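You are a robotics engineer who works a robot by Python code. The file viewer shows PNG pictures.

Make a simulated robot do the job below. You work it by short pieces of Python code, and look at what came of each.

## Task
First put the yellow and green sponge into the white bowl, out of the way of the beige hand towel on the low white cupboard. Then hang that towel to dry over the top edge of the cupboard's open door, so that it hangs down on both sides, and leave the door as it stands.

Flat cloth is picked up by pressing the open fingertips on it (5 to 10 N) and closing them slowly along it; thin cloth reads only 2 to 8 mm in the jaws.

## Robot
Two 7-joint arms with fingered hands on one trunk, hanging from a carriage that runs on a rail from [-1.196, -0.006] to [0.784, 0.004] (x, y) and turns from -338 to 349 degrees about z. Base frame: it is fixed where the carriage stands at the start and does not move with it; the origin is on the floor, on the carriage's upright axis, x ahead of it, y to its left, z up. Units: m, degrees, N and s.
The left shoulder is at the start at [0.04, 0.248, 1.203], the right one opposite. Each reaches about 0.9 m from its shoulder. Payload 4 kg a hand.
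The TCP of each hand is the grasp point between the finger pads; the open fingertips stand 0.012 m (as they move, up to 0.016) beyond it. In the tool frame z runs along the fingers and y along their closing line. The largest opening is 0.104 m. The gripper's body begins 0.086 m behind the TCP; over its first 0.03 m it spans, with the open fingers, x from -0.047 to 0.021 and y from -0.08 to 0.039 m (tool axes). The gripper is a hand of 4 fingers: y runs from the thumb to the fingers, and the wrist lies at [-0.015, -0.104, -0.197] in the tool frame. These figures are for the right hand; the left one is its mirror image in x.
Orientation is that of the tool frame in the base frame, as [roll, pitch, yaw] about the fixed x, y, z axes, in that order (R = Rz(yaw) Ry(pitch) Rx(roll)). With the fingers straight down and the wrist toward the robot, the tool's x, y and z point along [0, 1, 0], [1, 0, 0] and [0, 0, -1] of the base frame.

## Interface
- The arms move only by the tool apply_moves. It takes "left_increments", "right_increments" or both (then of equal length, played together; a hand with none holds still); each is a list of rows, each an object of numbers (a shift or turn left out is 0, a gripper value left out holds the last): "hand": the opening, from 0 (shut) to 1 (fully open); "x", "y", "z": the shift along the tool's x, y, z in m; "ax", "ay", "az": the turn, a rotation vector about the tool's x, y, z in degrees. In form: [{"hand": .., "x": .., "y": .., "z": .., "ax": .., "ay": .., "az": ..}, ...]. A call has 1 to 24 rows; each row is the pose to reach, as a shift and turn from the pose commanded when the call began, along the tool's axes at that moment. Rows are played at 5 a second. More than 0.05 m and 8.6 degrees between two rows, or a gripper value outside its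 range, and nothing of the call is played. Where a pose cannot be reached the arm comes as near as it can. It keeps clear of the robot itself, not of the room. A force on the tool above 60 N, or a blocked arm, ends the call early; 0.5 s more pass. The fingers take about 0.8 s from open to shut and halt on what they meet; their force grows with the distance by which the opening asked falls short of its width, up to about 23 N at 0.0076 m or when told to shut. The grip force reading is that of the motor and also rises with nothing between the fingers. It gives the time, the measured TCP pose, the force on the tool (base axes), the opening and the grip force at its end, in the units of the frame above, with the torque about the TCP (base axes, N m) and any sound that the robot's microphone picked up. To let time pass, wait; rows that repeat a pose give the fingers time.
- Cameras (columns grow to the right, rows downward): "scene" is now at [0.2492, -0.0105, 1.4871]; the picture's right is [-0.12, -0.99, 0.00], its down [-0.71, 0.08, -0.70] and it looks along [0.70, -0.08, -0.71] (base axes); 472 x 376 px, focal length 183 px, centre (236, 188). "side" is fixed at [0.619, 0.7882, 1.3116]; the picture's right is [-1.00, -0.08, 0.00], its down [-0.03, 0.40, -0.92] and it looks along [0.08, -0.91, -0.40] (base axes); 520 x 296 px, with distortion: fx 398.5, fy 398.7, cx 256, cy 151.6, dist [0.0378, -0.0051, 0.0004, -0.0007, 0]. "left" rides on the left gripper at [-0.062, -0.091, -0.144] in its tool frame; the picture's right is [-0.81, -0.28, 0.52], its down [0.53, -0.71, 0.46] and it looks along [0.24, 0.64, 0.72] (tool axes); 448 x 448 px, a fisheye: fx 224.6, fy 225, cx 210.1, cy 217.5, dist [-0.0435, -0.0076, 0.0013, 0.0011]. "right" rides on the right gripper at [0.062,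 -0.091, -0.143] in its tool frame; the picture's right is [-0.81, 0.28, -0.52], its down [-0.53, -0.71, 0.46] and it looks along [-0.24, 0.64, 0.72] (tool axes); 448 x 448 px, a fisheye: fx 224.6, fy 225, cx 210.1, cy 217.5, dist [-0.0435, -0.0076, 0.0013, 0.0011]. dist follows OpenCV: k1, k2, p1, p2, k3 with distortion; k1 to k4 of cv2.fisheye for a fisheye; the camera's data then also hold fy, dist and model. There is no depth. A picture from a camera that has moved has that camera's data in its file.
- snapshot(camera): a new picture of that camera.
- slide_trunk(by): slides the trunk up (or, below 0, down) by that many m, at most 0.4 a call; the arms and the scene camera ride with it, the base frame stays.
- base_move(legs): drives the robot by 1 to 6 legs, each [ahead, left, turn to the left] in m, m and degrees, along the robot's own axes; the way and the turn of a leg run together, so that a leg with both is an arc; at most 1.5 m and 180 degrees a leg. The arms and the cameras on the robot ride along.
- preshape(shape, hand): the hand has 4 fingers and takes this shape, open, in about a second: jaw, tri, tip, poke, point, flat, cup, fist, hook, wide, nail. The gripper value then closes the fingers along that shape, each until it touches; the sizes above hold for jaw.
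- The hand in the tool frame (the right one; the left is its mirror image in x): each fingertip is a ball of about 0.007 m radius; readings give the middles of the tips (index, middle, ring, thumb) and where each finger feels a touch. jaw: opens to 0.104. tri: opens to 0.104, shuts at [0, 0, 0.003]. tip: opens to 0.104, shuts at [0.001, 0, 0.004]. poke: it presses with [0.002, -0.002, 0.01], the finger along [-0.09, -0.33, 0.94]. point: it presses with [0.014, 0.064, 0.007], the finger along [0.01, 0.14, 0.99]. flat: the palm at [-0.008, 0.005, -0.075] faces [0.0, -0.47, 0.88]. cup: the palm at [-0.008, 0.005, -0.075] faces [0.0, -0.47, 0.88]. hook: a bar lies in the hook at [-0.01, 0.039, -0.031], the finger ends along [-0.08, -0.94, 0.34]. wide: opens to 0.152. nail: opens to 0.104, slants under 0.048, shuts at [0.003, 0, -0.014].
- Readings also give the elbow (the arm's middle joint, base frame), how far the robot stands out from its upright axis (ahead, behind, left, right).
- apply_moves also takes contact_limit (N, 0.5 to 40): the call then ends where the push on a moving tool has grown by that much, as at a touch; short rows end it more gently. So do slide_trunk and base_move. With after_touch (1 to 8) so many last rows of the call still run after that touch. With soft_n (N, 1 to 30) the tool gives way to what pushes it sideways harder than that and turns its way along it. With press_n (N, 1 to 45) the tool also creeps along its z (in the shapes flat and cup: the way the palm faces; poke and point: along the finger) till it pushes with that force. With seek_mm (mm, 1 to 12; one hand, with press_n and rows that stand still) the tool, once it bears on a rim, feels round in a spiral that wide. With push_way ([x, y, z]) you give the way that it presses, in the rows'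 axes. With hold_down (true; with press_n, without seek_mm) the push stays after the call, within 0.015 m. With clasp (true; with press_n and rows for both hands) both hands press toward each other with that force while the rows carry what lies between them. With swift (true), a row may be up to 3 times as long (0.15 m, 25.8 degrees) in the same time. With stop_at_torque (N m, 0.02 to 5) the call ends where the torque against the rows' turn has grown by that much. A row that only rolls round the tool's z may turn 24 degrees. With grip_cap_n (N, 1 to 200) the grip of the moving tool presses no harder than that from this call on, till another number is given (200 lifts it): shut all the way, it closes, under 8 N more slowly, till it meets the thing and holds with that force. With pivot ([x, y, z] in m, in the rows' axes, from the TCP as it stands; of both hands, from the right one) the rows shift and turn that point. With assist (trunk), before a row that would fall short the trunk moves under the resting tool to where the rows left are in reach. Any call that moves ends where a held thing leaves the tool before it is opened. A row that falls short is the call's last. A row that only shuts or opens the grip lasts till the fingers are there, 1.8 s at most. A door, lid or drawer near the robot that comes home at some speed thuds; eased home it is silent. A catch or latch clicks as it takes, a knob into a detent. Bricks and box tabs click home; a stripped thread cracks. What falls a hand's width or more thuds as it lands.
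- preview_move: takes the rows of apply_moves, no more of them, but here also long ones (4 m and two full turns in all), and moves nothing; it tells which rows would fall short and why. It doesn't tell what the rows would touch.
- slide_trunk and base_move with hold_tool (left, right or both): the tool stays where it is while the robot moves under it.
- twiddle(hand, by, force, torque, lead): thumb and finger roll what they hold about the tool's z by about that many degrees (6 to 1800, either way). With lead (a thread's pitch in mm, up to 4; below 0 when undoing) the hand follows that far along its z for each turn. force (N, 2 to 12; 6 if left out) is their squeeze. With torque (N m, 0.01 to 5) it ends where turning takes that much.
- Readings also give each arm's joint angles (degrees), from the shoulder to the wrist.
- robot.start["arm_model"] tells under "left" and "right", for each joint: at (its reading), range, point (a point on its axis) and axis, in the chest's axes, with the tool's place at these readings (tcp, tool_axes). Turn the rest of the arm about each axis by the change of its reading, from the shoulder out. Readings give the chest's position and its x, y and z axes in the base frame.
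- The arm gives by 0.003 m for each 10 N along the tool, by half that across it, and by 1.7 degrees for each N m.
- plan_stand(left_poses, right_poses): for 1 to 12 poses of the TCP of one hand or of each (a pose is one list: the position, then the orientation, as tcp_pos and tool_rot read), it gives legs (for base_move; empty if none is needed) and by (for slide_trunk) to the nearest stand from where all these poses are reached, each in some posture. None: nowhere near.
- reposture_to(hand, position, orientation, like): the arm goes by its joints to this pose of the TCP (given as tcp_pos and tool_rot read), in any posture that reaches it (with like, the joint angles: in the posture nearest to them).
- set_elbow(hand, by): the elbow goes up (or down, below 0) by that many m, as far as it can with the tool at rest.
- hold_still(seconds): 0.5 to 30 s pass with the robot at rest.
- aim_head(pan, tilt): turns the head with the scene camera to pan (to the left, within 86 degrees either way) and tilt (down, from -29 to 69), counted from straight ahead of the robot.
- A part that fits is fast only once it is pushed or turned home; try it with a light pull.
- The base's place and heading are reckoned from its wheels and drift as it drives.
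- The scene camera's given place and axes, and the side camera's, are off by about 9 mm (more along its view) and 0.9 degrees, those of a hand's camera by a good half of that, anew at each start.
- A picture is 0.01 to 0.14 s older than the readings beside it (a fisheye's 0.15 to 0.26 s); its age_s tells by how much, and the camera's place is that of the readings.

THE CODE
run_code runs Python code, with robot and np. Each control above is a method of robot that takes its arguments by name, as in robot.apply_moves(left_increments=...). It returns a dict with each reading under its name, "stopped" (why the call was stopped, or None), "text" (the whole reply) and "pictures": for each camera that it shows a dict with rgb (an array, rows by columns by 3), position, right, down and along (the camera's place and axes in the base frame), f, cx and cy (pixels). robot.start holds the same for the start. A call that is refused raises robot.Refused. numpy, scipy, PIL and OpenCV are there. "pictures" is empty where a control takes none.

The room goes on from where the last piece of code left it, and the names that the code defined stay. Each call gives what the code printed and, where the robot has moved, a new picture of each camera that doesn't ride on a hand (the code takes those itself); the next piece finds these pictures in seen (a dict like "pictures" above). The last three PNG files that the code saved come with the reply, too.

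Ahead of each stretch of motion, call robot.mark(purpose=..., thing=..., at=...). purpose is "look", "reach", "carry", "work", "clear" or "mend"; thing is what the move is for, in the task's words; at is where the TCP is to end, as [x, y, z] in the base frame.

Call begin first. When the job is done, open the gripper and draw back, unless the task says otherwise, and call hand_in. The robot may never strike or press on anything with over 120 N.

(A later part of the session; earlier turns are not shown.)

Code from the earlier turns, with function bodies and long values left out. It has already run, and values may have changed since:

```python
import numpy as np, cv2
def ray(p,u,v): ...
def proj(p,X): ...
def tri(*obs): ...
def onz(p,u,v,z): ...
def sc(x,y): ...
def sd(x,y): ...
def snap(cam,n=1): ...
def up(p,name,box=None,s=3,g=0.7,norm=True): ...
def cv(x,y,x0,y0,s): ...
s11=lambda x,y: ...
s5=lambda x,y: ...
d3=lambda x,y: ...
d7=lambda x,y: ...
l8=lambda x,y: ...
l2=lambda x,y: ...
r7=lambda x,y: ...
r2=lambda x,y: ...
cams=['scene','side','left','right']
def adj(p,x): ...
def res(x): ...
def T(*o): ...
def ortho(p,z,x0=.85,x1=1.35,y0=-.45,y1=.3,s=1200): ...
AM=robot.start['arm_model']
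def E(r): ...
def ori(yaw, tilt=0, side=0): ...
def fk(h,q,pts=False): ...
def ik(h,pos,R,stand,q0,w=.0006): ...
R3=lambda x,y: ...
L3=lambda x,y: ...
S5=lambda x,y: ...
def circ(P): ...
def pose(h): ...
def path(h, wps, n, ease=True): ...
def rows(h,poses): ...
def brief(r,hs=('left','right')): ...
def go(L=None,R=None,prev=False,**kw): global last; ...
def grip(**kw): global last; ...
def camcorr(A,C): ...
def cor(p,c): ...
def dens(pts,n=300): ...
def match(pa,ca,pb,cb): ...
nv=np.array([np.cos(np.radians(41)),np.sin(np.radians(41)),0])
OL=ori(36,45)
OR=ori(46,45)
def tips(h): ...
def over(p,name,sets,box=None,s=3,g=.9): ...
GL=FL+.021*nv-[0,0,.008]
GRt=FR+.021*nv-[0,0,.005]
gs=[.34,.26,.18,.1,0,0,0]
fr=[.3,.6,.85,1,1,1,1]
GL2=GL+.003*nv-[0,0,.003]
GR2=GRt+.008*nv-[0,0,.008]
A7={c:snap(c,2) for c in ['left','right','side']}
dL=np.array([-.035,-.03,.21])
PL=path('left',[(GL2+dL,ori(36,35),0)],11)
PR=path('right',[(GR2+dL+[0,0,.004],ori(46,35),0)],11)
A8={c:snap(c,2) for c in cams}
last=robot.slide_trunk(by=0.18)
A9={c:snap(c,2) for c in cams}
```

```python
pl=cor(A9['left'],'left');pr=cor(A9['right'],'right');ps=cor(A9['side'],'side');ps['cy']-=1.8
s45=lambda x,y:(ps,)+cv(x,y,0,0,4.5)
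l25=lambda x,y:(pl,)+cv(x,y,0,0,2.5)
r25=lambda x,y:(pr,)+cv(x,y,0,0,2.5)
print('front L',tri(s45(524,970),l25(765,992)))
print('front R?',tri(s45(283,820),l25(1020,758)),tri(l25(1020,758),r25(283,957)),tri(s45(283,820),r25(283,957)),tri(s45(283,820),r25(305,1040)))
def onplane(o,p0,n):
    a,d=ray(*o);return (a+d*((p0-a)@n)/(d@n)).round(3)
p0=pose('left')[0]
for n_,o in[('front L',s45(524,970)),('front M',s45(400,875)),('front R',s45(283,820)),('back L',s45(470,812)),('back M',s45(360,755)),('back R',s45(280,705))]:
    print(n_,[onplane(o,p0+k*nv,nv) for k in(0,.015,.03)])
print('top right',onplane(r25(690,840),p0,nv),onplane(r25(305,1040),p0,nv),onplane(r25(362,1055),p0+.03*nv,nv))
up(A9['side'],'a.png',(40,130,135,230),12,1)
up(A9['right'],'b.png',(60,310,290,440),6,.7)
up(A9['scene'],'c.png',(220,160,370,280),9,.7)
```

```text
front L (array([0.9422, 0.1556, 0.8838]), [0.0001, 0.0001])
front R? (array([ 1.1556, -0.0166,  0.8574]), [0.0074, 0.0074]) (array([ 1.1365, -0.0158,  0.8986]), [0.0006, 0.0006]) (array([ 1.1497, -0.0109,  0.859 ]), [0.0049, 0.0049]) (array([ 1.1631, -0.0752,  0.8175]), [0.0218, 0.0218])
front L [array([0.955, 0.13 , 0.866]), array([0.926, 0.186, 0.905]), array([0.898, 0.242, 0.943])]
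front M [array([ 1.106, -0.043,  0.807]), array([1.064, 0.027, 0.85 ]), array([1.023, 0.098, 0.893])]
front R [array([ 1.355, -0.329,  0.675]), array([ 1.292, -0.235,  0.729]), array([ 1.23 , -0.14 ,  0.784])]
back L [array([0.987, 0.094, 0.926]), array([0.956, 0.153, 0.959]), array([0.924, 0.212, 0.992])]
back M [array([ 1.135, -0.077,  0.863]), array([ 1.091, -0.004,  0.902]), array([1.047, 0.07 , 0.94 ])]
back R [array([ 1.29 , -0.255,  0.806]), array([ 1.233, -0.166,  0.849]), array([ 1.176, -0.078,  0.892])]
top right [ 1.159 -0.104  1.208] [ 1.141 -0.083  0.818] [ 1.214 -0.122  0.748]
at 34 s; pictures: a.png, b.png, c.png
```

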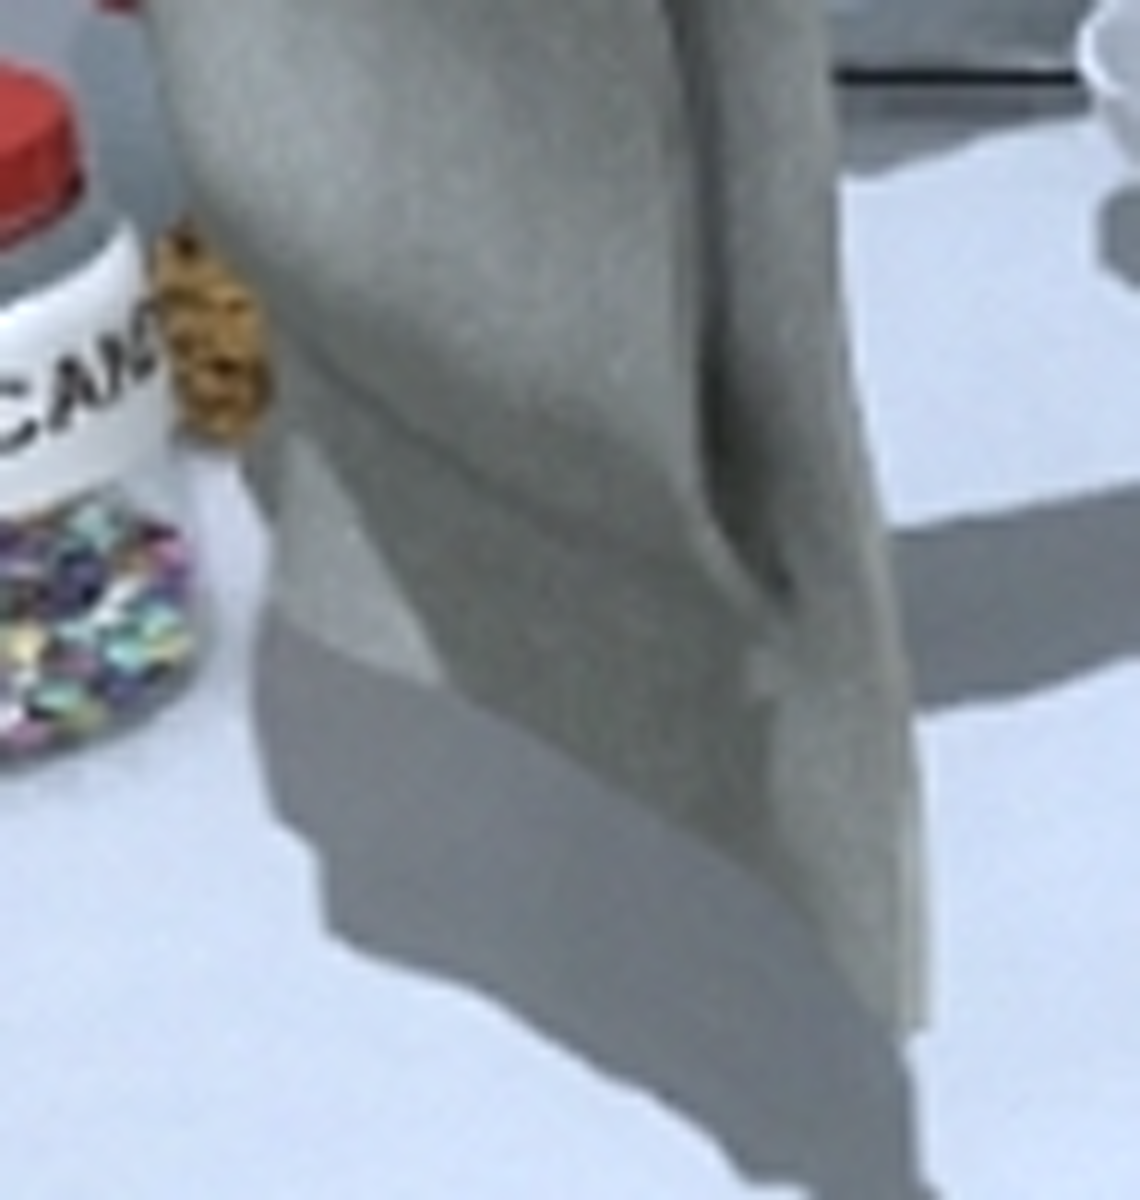

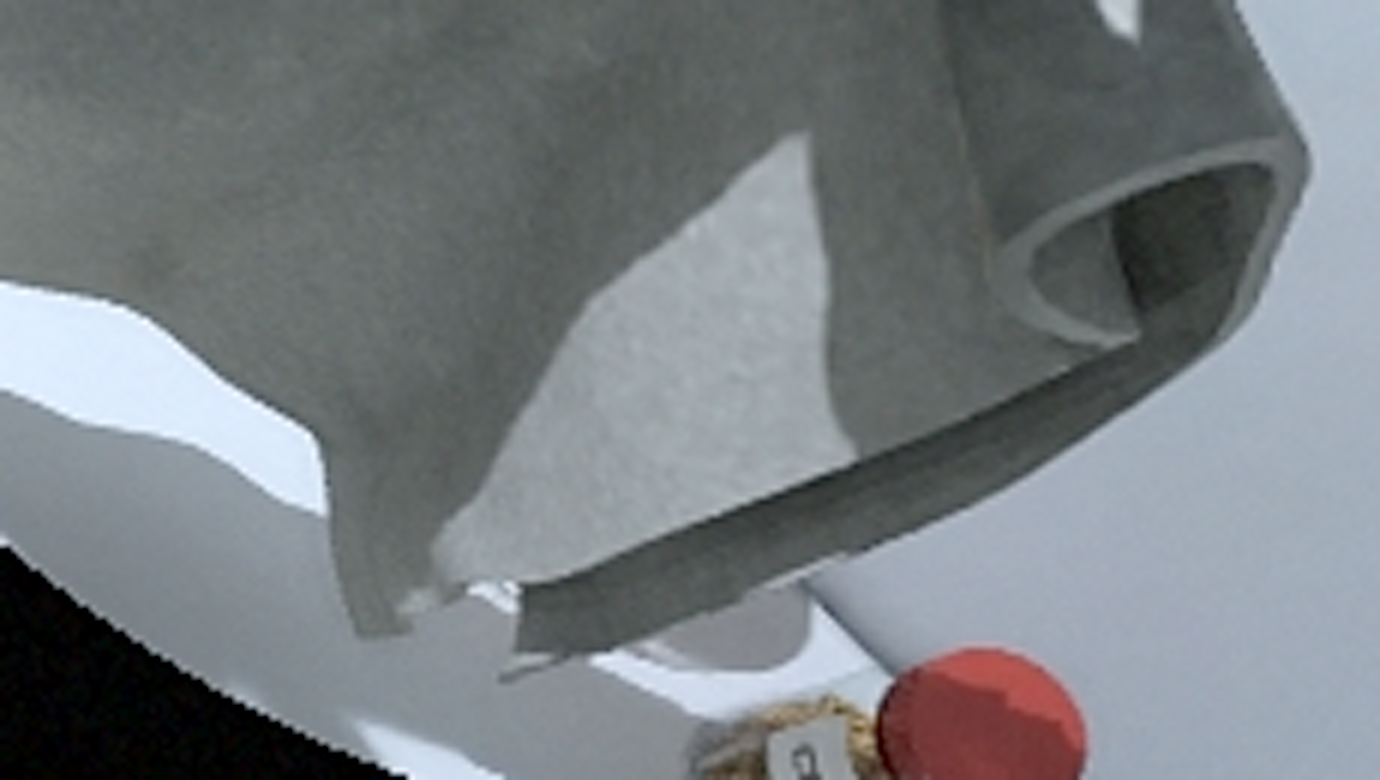

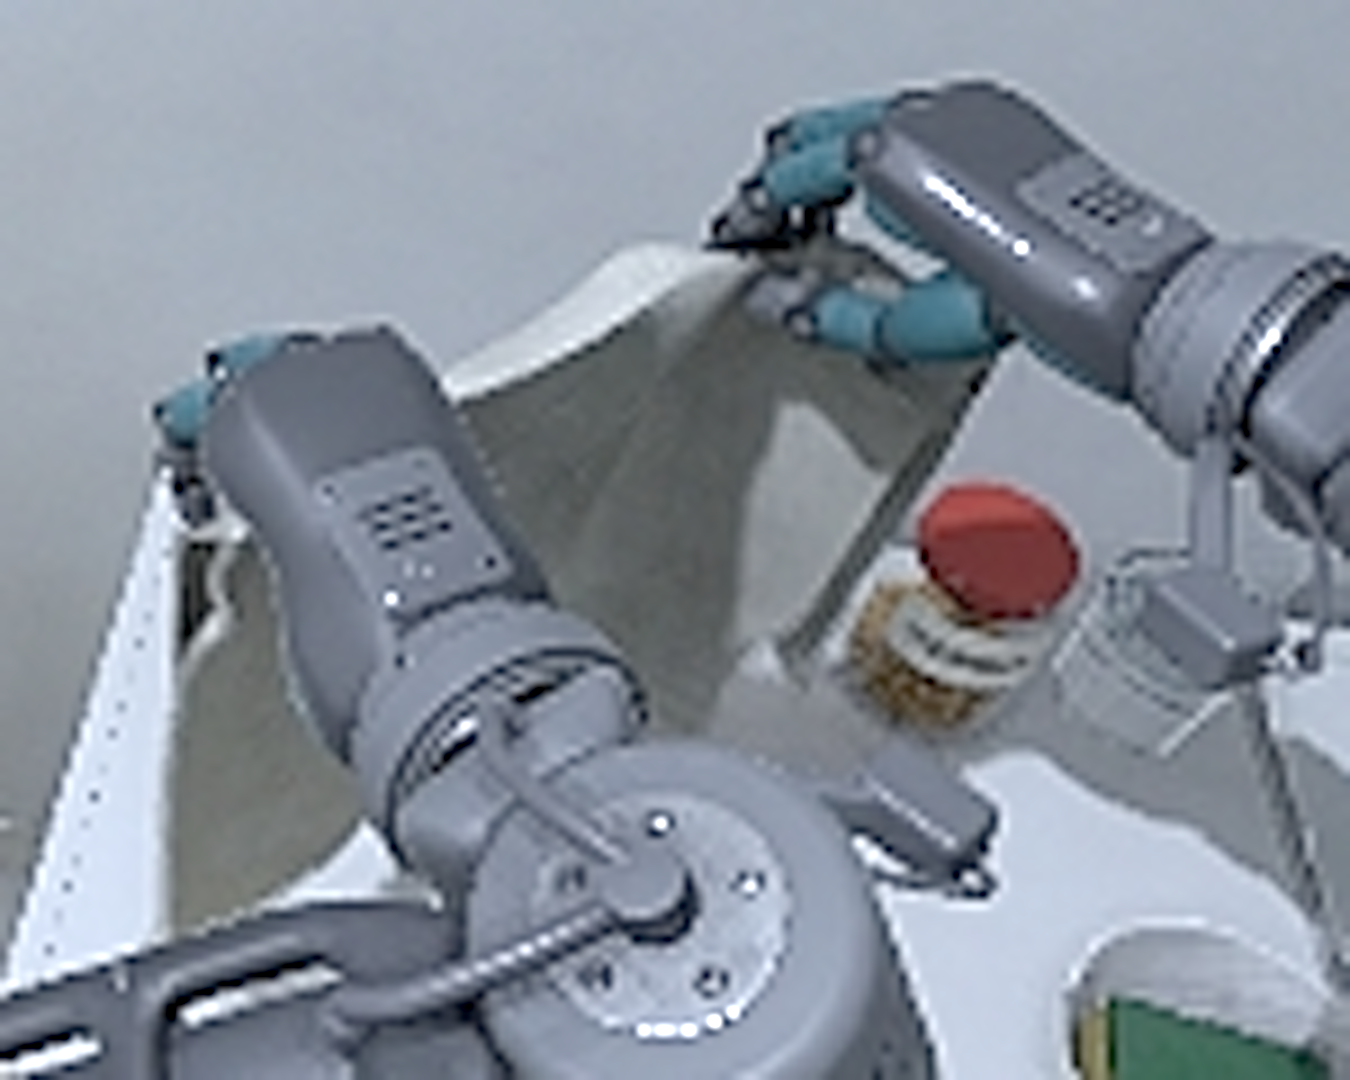

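```python
qL=np.array(last['left_joint angles']);qR=np.array(last['right_joint angles'])
rgs=np.array(AM['left']['range'])
def marg(q):return np.minimum(q-rgs[:,0],rgs[:,1]-q).min()
for x,hd in[(0.0,35),(.05,40),(.1,40),(.05,50),(.1,50),(.15,50),(.1,60)]:
  for yl,t in[(65,35),(78,35)]:
    out=[]
    for cz,z in[(1.38,1.2),(1.38,1.1),(1.25,.83)]:
        a=ik('left',[.49,.2,z],ori(yl,t),(x,hd,cz),qL);b=ik('right',[.69,.2,z+.02],ori(88,t),(x,hd,cz),qR)
        out.append(f"L e{a[1]} m{marg(a[0]):.0f} j6 {a[0][5]:.0f} j2 {a[0][1]:.0f} el{a[3]} R e{b[1]} m{marg(b[0]):.0f} j4 {b[0][3]:.0f}")
    print(x,hd,yl,t);[print('    ',o) for o in out]
```

```text
0.0 35 65 35
     L e0.0 m0 j6 -115 j2 -19 el[0.15 0.25 1.18] R e0.0 m59 j4 80
     L e0.0 m2 j6 -113 j2 -14 el[0.14 0.27 1.17] R e0.0 m58 j4 75
     L e0.0 m5 j6 -100 j2 -18 el[0.12 0.23 1.02] R e0.0 m47 j4 55
0.0 35 78 35
     L e0.012 m0 j6 -115 j2 -23 el[0.14 0.22 1.17] R e0.0 m59 j4 80
     L e0.003 m0 j6 -115 j2 -23 el[0.14 0.21 1.17] R e0.0 m58 j4 75
     L e0.009 m0 j6 -108 j2 -23 el[0.15 0.22 1.05] R e0.0 m47 j4 55
0.05 40 65 35
     L e0.0 m0 j6 -115 j2 -19 el[0.15 0.24 1.15] R e0.0 m46 j4 98
     L e0.0 m0 j6 -115 j2 -13 el[0.14 0.27 1.15] R e0.0 m51 j4 93
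     L e0.0 m9 j6 -104 j2 -14 el[0.12 0.25 1.  ] R e0.0 m55 j4 76
0.05 40 78 35
     L e0.012 m0 j6 -115 j2 -23 el[0.15 0.21 1.15] R e0.0 m46 j4 98
     L e0.002 m0 j6 -115 j2 -23 el[0.14 0.2  1.14] R e0.0 m51 j4 93
     L e0.001 m0 j6 -111 j2 -23 el[0.16 0.21 1.02] R e0.0 m55 j4 76
0.1 40 65 35
     L e0.0 m0 j6 -115 j2 -16 el[0.16 0.22 1.12] R e0.0 m35 j4 109
     L e0.0 m0 j6 -115 j2 -9 el[0.15 0.26 1.11] R e0.0 m41 j4 103
     L e0.0 m5 j6 -110 j2 -7 el[0.14 0.27 0.98] R e0.0 m57 j4 87
0.1 40 78 35
     L e0.006 m0 j6 -115 j2 -23 el[0.16 0.18 1.12] R e0.0 m35 j4 109
     L e0.0 m0 j6 -115 j2 -19 el[0.14 0.19 1.11] R e0.0 m41 j4 103
     L e0.0 m0 j6 -115 j2 -15 el[0.16 0.22 0.98] R e0.0 m57 j4 87
0.05 50 65 35
     L e0.002 m0 j6 -115 j2 -23 el[0.14 0.26 1.19] R e0.0 m38 j4 106
     L e0.0 m2 j6 -111 j2 -21 el[0.12 0.25 1.17] R e0.0 m43 j4 101
     L e0.0 m1 j6 -98 j2 -22 el[0.1  0.21 1.01] R e0.0 m59 j4 85
0.05 50 78 35
     L e0.021 m0 j6 -115 j2 -23 el[0.13 0.24 1.17] R e0.0 m38 j4 106
     L e0.013 m0 j6 -115 j2 -23 el[0.13 0.24 1.17] R e0.0 m43 j4 101
     L e0.018 m0 j6 -103 j2 -23 el[0.11 0.21 1.01] R e0.0 m59 j4 85
0.1 50 65 35
     L e0.0 m0 j6 -115 j2 -20 el[0.15 0.23 1.14] R e0.0 m22 j4 117
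     L e0.0 m0 j6 -115 j2 -14 el[0.14 0.27 1.14] R e0.0 m33 j4 111
     L e0.0 m9 j6 -104 j2 -14 el[0.12 0.24 0.99] R e0.0 m49 j4 95
0.1 50 78 35
     L e0.014 m0 j6 -115 j2 -23 el[0.15 0.2  1.13] R e0.0 m22 j4 117
     L e0.001 m0 j6 -115 j2 -23 el[0.14 0.19 1.13] R e0.0 m33 j4 111
     L e0.0 m0 j6 -111 j2 -23 el[0.15 0.2  1.  ] R e0.0 m49 j4 95
0.15 50 65 35
     L e0.0 m0 j6 -115 j2 -16 el[0.17 0.22 1.11] R e0.001 m18 j4 126
     L e0.0 m0 j6 -115 j2 -9 el[0.14 0.26 1.1 ] R e0.0 m24 j4 120
     L e0.0 m6 j6 -109 j2 -7 el[0.14 0.27 0.97] R e0.0 m40 j4 104
0.15 50 78 35
     L e0.005 m0 j6 -115 j2 -23 el[0.17 0.17 1.11] R e0.001 m18 j4 126
     L e0.0 m0 j6 -115 j2 -18 el[0.15 0.18 1.1 ] R e0.0 m24 j4 120
     L e0.0 m0 j6 -115 j2 -14 el[0.15 0.22 0.97] R e0.0 m40 j4 104
0.1 60 65 35
     L e0.004 m0 j6 -115 j2 -23 el[0.14 0.26 1.18] R e0.0 m21 j4 123
     L e0.0 m2 j6 -111 j2 -21 el[0.12 0.25 1.16] R e0.0 m27 j4 117
     L e0.0 m3 j6 -98 j2 -20 el[0.1  0.21 1.  ] R e0.0 m43 j4 101
0.1 60 78 35
     L e0.024 m0 j6 -115 j2 -23 el[0.13 0.24 1.16] R e0.0 m21 j4 123
     L e0.014 m0 j6 -115 j2 -23 el[0.12 0.23 1.15] R e0.0 m27 j4 117
     L e0.013 m0 j6 -100 j2 -23 el[0.1  0.18 0.99] R e0.0 m43 j4 101
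at 34 s; pictures: none, as the robot has not moved
```

```python
outl=[]
for x in(0,.06,.12,.18):
 for hd in(20.6,30,40):
  for yl in(55,65):
   for t in(0,18,35):
    m=[];q=qL
    for cz,z in[(1.38,1.22),(1.38,1.11),(1.3,.83)]:
        a=ik('left',[.51,.2,z],ori(yl,t),(x,hd,cz),q,w=.0003);b=ik('right',[.71,.2,z+.02],ori(85,25),(x,hd,cz),qR)
        m.append((marg(a[0]),marg(b[0]),max(a[1],b[1]),a[0][5],a[0][1],a[0][0]))
    m=np.array(m);outl.append((m[1:,:2].min(),x,hd,yl,t,m[:,0].tolist(),m[:,1].tolist(),m[:,2].max(),m[:,3].tolist(),m[:,4].tolist()))
for o in sorted(outl,key=lambda o:-o[0])[:22]:print(o)
```

```text
(np.float64(7.0), 0, 30, 55, 35, [0.0, 7.0, 12.0], [53.0, 53.0, 28.0], np.float64(0.001), [-115.0, -108.0, -90.0], [-8.0, -5.0, -11.0])
(np.float64(6.0), 0, 30, 55, 18, [0.0, 6.0, 15.0], [53.0, 53.0, 28.0], np.float64(0.001), [-115.0, -109.0, -87.0], [-14.0, -6.0, -8.0])
(np.float64(5.0), 0, 30, 55, 0, [0.0, 5.0, 15.0], [53.0, 53.0, 28.0], np.float64(0.005), [-115.0, -110.0, -86.0], [-23.0, -9.0, -8.0])
(np.float64(5.0), 0.06, 40, 55, 18, [0.0, 5.0, 15.0], [47.0, 51.0, 58.0], np.float64(0.0), [-115.0, -110.0, -89.0], [-20.0, -9.0, -8.0])
(np.float64(5.0), 0.06, 40, 55, 35, [0.0, 5.0, 12.0], [47.0, 51.0, 58.0], np.float64(0.0), [-115.0, -110.0, -92.0], [-12.0, -8.0, -11.0])
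(np.float64(4.0), 0, 40, 55, 18, [3.0, 7.0, 4.0], [56.0, 63.0, 50.0], np.float64(0.0), [-111.0, -102.0, -80.0], [-20.0, -16.0, -19.0])
(np.float64(3.0), 0, 40, 55, 0, [0.0, 3.0, 3.0], [56.0, 63.0, 50.0], np.float64(0.0), [-114.0, -104.0, -79.0], [-23.0, -20.0, -20.0])
(np.float64(3.0), 0.06, 40, 55, 0, [0.0, 3.0, 14.0], [47.0, 51.0, 58.0], np.float64(0.0), [-115.0, -112.0, -87.0], [-5.0, -12.0, -9.0])
(np.float64(1.0), 0, 20.6, 55, 18, [0.0, 1.0, 22.0], [39.0, 36.0, 9.0], np.float64(0.015), [-115.0, -114.0, -93.0], [-13.0, 3.0, 2.0])
(np.float64(1.0), 0, 20.6, 55, 35, [0.0, 1.0, 18.0], [39.0, 36.0, 9.0], np.float64(0.015), [-115.0, -114.0, -97.0], [-4.0, 4.0, -1.0])
(np.float64(1.0), 0, 30, 65, 0, [0.0, 1.0, 11.0], [53.0, 53.0, 28.0], np.float64(0.014), [-115.0, -114.0, -90.0], [-23.0, -13.0, -12.0])
(np.float64(1.0), 0, 30, 65, 18, [0.0, 1.0, 9.0], [53.0, 53.0, 28.0], np.float64(0.002), [-115.0, -114.0, -92.0], [-23.0, -12.0, -14.0])
(np.float64(0.0), 0, 20.6, 55, 0, [0.0, 0.0, 24.0], [39.0, 36.0, 9.0], np.float64(0.015), [-115.0, -115.0, -91.0], [-23.0, -2.0, 2.0])
(np.float64(0.0), 0, 20.6, 65, 0, [0.0, 0.0, 19.0], [39.0, 36.0, 9.0], np.float64(0.015), [-115.0, -115.0, -96.0], [-23.0, -14.0, -2.0])
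(np.float64(0.0), 0, 20.6, 65, 18, [0.0, 0.0, 16.0], [39.0, 36.0, 9.0], np.float64(0.015), [-115.0, -115.0, -99.0], [-22.0, -8.0, -4.0])
(np.float64(0.0), 0, 20.6, 65, 35, [0.0, 0.0, 13.0], [39.0, 36.0, 9.0], np.float64(0.015), [-115.0, -115.0, -102.0], [-13.0, -6.0, -9.0])
(np.float64(0.0), 0, 30, 65, 35, [0.0, 0.0, 2.0], [53.0, 53.0, 28.0], np.float64(0.001), [-115.0, -115.0, -94.0], [-18.0, -11.0, -21.0])
(np.float64(0.0), 0, 40, 55, 35, [6.0, 8.0, 0.0], [56.0, 63.0, 50.0], np.float64(0.0), [-109.0, -102.0, -83.0], [-17.0, -15.0, -23.0])
(np.float64(0.0), 0, 40, 65, 0, [0.0, 0.0, 0.0], [56.0, 63.0, 50.0], np.float64(0.0), [-115.0, -108.0, -83.0], [-19.0, -23.0, -23.0])
(np.float64(0.0), 0, 40, 65, 18, [0.0, 1.0, 0.0], [56.0, 63.0, 50.0], np.float64(0.005), [-115.0, -107.0, -86.0], [-18.0, -22.0, -23.0])
(np.float64(0.0), 0, 40, 65, 35, [0.0, 1.0, 0.0], [56.0, 63.0, 50.0], np.float64(0.015), [-115.0, -108.0, -88.0], [-21.0, -22.0, -23.0])
(np.float64(0.0), 0.06, 20.6, 55, 0, [0.0, 0.0, 19.0], [47.0, 45.0, 30.0], np.float64(0.011), [-115.0, -115.0, -96.0], [-23.0, -11.0, 9.0])
at 34 s; pictures: none, as the robot has not moved
```

```python
robot.mark(purpose='carry',thing='beige hand towel',at=[.687,.146,1.238])
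last=robot.base_move(legs=[[-0.348,0.183,14.4]]);print(last['text'])
A10={c:snap(c,2) for c in cams}
up(A10['side'],'a.png',None,3,1);up(A10['scene'],'b.png',(150,130,420,376),5,.8)
```

```text
t: 36.6
left_tcp_pos: [0.5284, 0.2489, 1.2398]
left_tool_rot: [145.0, -0.2, 140.4]
left_ft_force: [-0.3, -0.3, -0.9]
left_ft_torque: [-0.01, 0.01, -0.03]
left_finger_gap: 0.0026
left_grip_force: 23.6
left_shape: jaw
left_fingertips: [[-0.0014, 0.011, 0.0039], [0.0116, 0.0072, 0.0043], [0.0283, 0.0033, 0.0008], [-0.0019, -0.0063, 0.0023]]
left_joint angles: [55.8, -2.0, -68.3, 100.5, -21.6, -109.5, 68.9]
left_elbow: [0.1745, 0.3531, 1.2084]
right_tcp_pos: [0.6934, 0.1416, 1.2376]
right_tool_rot: [144.9, 0.2, 150.2]
right_ft_force: [0.1, -0.8, -1.3]
right_ft_torque: [-0.01, 0.01, -0.02]
right_finger_gap: 0.0062
right_grip_force: 22.6
right_shape: jaw
right_fingertips: [[0.0069, 0.0124, 0.0056], [-0.0108, 0.0106, 0.004], [-0.0265, 0.0054, 0.0006], [0.0036, -0.0062, 0.0018]]
right_joint angles: [38.0, 67.2, -36.6, 113.5, 53.9, -30.1, 21.6]
right_elbow: [0.4687, -0.3587, 1.2846]
trunk travel left (down, up): [-0.503, 0.26]
robot x, y, heading: [0.041, 0.0, 34.9]
stands out: [0.652, 0.094, 0.312, 0.62]
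chest position: [0.0371, 0.0014, 1.3813]
chest axes: [[0.8183, 0.5748, -0.0003], [-0.5748, 0.8183, 0.0001], [0.0003, 0.0001, 1.0]]
head pan, tilt: [-6.8, 45.5]
at 41 s; pictures: scene, side, a.png, b.png
```

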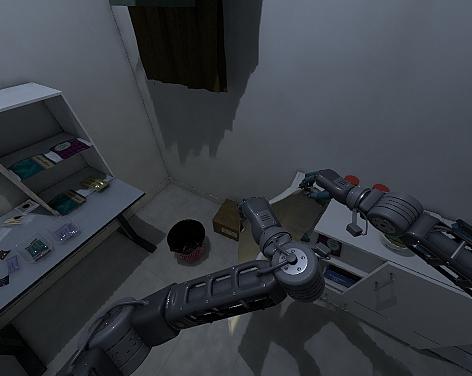

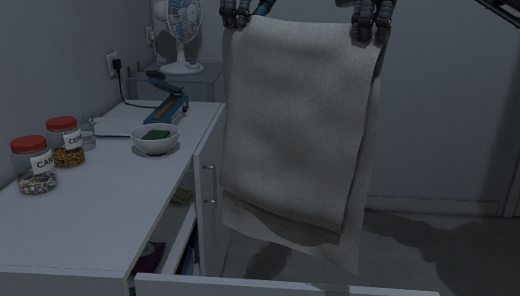

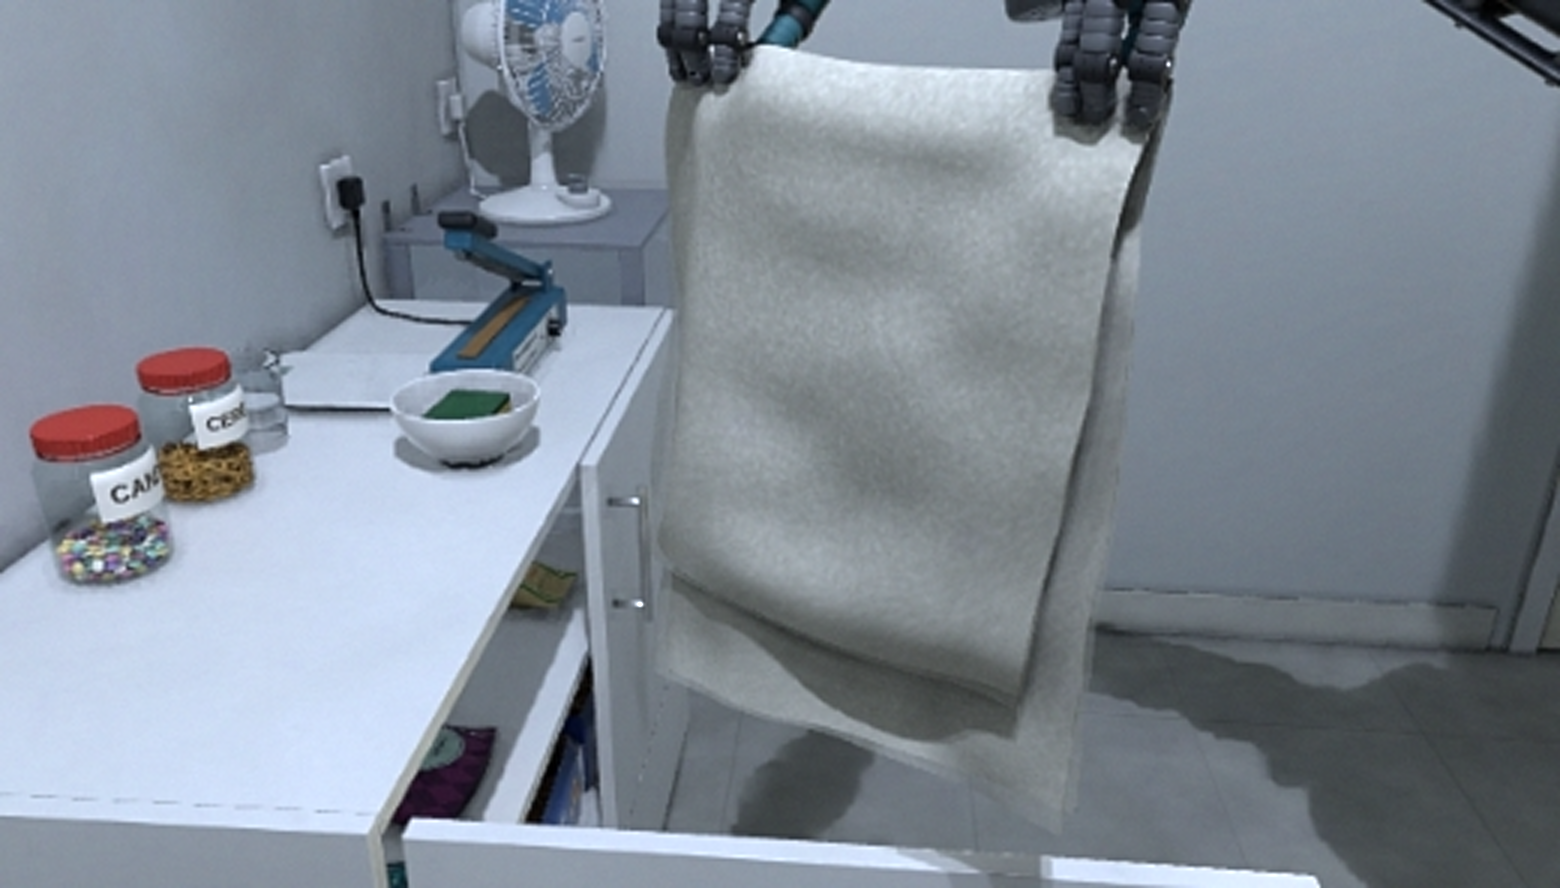

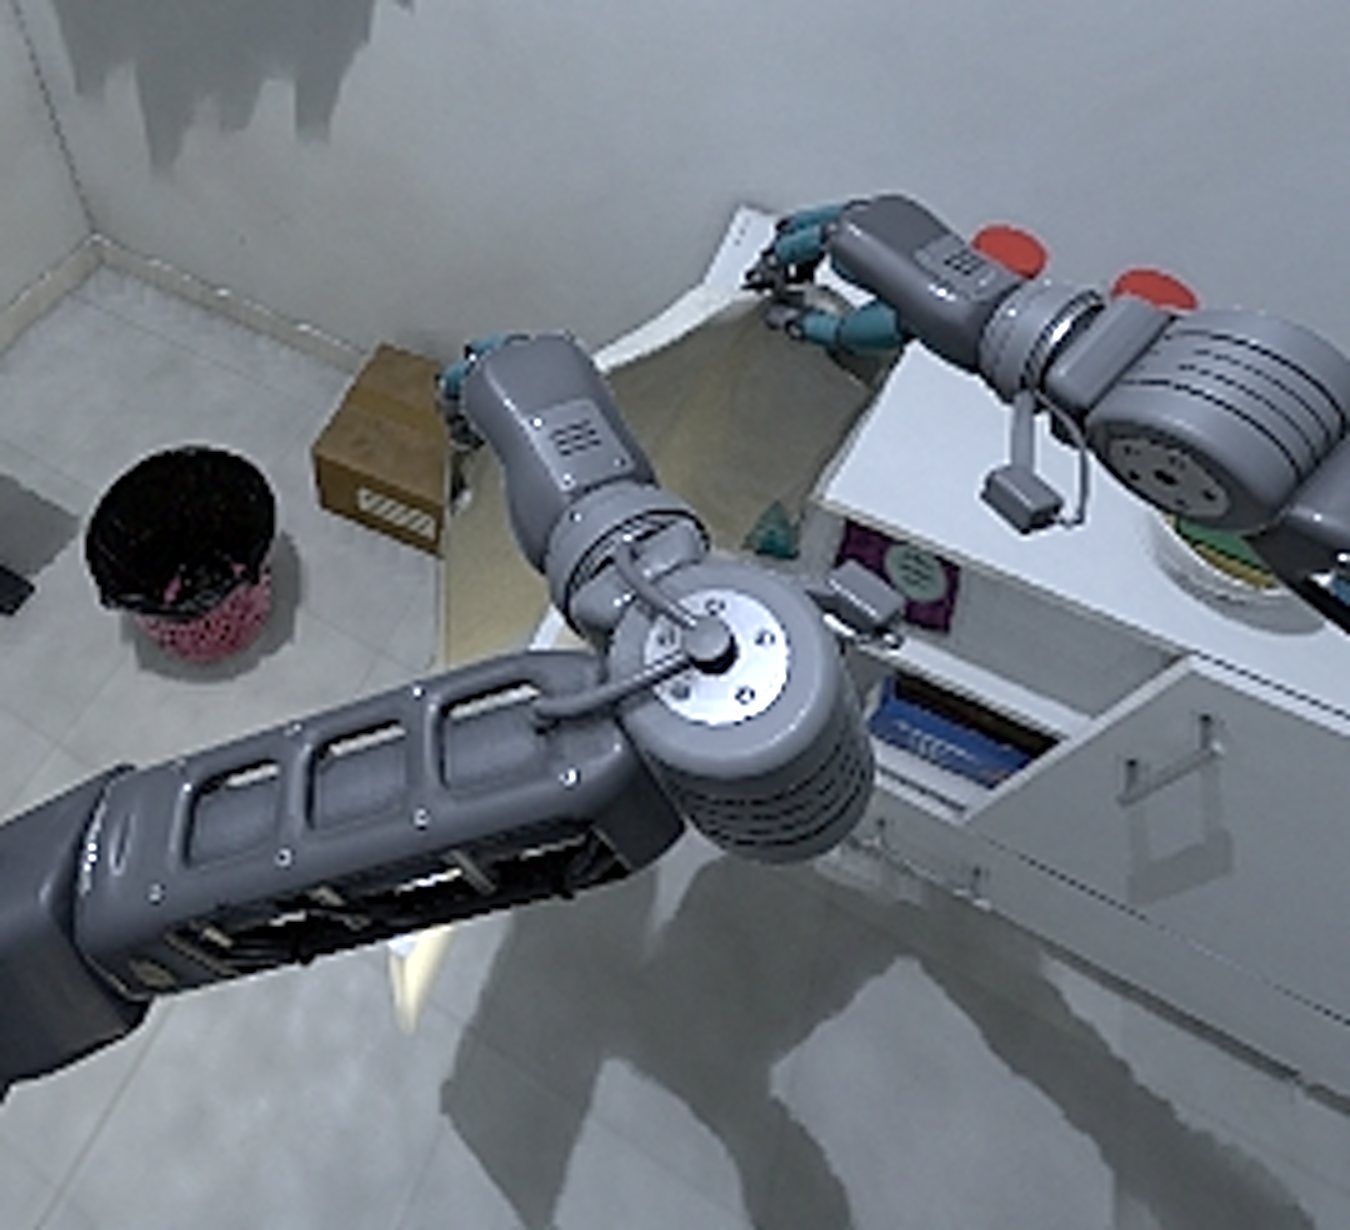

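```python
def mk(yl,yr,t=30):
    PL=path('left',[([.506,.18,1.205],ori(50+(yl-50)*.6,t+2),0),([.50,.17,1.125],ori(yl,t),0)],14)
    PR=path('right',[([.702,.165,1.218],ori(60+(yr-60)*.65,t+2),0),([.697,.178,1.145],ori(yr,t),0)],14)
    return PL,PR
for yl,yr in[(62,105),(58,95)]:
    PL,PR=mk(yl,yr);go(PL,PR,prev=True)
    print([round(float(np.linalg.norm(a[0]-b[0])),3) for a,b in zip(PL,PR)])
    print(ik('left',PL[-1][0],PL[-1][1],(.04,35,1.381),qL),ik('right',PR[-1][0],PR[-1][1],(.04,35,1.381),qR))
    print(ik('left',[.5,.225,.83],PL[-1][1],(.04,35,1.2),qL),ik('right',[.697,.225,.83],PR[-1][1],(.04,35,1.2),qR),ik('right',[.697,.31,1.14],PR[-1][1],(.04,35,1.381),qR))
```

```text
every row is in reach
left fingertips at the last pose, as now bent (base frame): [[0.506, 0.181, 1.127], [0.494, 0.184, 1.125], [0.476, 0.187, 1.126], [0.5, 0.166, 1.12]]
right fingertips at the last pose, as now bent (base frame): [[0.688, 0.19, 1.147], [0.706, 0.192, 1.147], [0.723, 0.19, 1.147], [0.695, 0.173, 1.141]]
[0.195, 0.193, 0.192, 0.192, 0.194, 0.196, 0.198, 0.2, 0.202, 0.203, 0.202, 0.201, 0.199, 0.198]
(array([  38.,  -15.,  -72.,   87.,  -39., -115.,   78.]), np.float64(0.0), np.float64(0.0), array([0.16, 0.25, 1.15])) (array([ 42.,  36., -22.,  71., 103., -73., -66.]), np.float64(0.0), np.float64(0.1), array([ 0.48, -0.21,  1.2 ]))
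(array([  39.,   -5.,  -79.,   81.,  -30., -106.,   93.]), np.float64(0.0), np.float64(0.0), array([0.13, 0.3 , 0.95])) (array([ 43.,  22., -22.,  49.,  98., -70., -85.]), np.float64(0.0), np.float64(0.1), array([ 0.47, -0.14,  1.  ])) (array([ 56.,  18., -27.,  50.,  94., -69., -70.]), np.float64(0.0), np.float64(0.1), array([ 0.49, -0.09,  1.23]))
every row is in reach
left fingertips at the last pose, as now bent (base frame): [[0.507, 0.18, 1.127], [0.495, 0.184, 1.125], [0.478, 0.188, 1.126], [0.499, 0.166, 1.12]]
right fingertips at the last pose, as now bent (base frame): [[0.69, 0.192, 1.147], [0.708, 0.19, 1.147], [0.724, 0.186, 1.147], [0.694, 0.173, 1.141]]
[0.195, 0.193, 0.192, 0.192, 0.194, 0.196, 0.198, 0.2, 0.202, 0.202, 0.202, 0.201, 0.199, 0.198]
(array([  43.,  -11.,  -76.,   90.,  -32., -115.,   80.]), np.float64(0.0), np.float64(0.0), array([0.16, 0.27, 1.16])) (array([ 37.,  41., -23.,  81., 100., -60., -56.]), np.float64(0.0), np.float64(0.1), array([ 0.48, -0.25,  1.2 ]))
(array([  39.,   -2.,  -80.,   84.,  -30., -103.,   92.]), np.float64(0.0), np.float64(0.0), array([0.12, 0.31, 0.95])) (array([ 35.,  27., -24.,  62.,  97., -57., -74.]), np.float64(0.0), np.float64(0.1), array([ 0.45, -0.18,  0.98])) (array([ 51.,  24., -32.,  63.,  91., -56., -56.]), np.float64(0.0), np.float64(0.1), array([ 0.49, -0.13,  1.21]))
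at 42 s; pictures: scene, side
```

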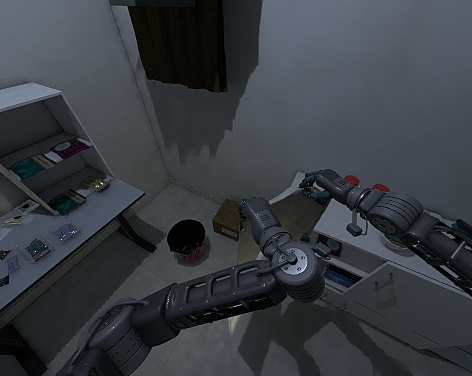

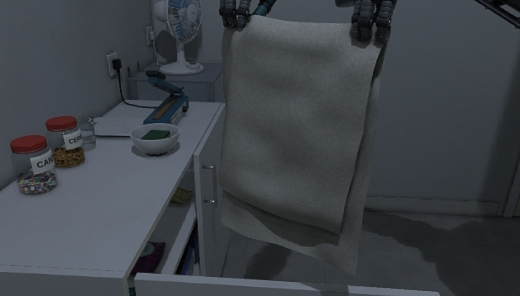

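```python
def keep(PL,PR,d=.196):
    A=[];B=[]
    for a,b in zip(PL,PR):
        m=(a[0]+b[0])/2;u=(b[0]-a[0]);u/=np.linalg.norm(u)
        A.append((m-u*d/2,a[1],a[2]));B.append((m+u*d/2,b[1],b[2]))
    return A,B
PL,PR=keep(*mk(60,102))
robot.mark(purpose='carry',thing='beige hand towel',at=[.696,.178,1.145])
go(PL,PR)
A11={c:snap(c,2) for c in cams}
up(A11['side'],'a.png',(120,40,460,296),4,1);up(A11['left'],'b.png',None,2.5,.8);up(A11['right'],'c.png',None,2.5,.8)
```

```text
t 45.5 stopped None
   left_tcp_pos: [0.4978, 0.1698, 1.1252]
   left_tool_rot: [150.1, -0.1, 149.9]
   left_ft_force: [0.6, 0.3, 0.0]
   left_finger_gap: 0.0027
   left_grip_force: 22.8
   left_fingertips: [[-0.0014, 0.011, 0.0039], [0.0116, 0.0072, 0.0043], [0.0283, 0.0033, 0.0008], [-0.0005, -0.0055, 0.002]]
   left_joint angles: [41.1, -13.2, -74.1, 88.0, -34.3, -114.9, 79.2]
   left_elbow: [0.158, 0.2617, 1.1543]
   right_tcp_pos: [0.6967, 0.177, 1.1448]
   right_tool_rot: [149.7, 0.2, -168.2]
   right_ft_force: [0.8, 1.0, -1.3]
   right_finger_gap: 0.0057
   right_grip_force: 22.7
   right_fingertips: [[0.0073, 0.0126, 0.0051], [-0.0108, 0.0089, 0.0024], [-0.0265, 0.0054, 0.0006], [0.0072, -0.0068, 0.0012]]
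   right_joint angles: [47.1, 45.4, -38.4, 73.7, 115.9, -60.7, -66.9]
   right_elbow: [0.4979, -0.248, 1.237]
   left joints allow a turn about the tool's z of: [230.0, 0.0]
   right joints allow a turn about the tool's z of: [40.0, -110.0]
   robot x, y, heading: [0.0353, -0.0014, 35.2]
   chest position: [0.0368, 0.0014, 1.3816]
at 47 s; pictures: scene, side, a.png, b.png, c.png
```

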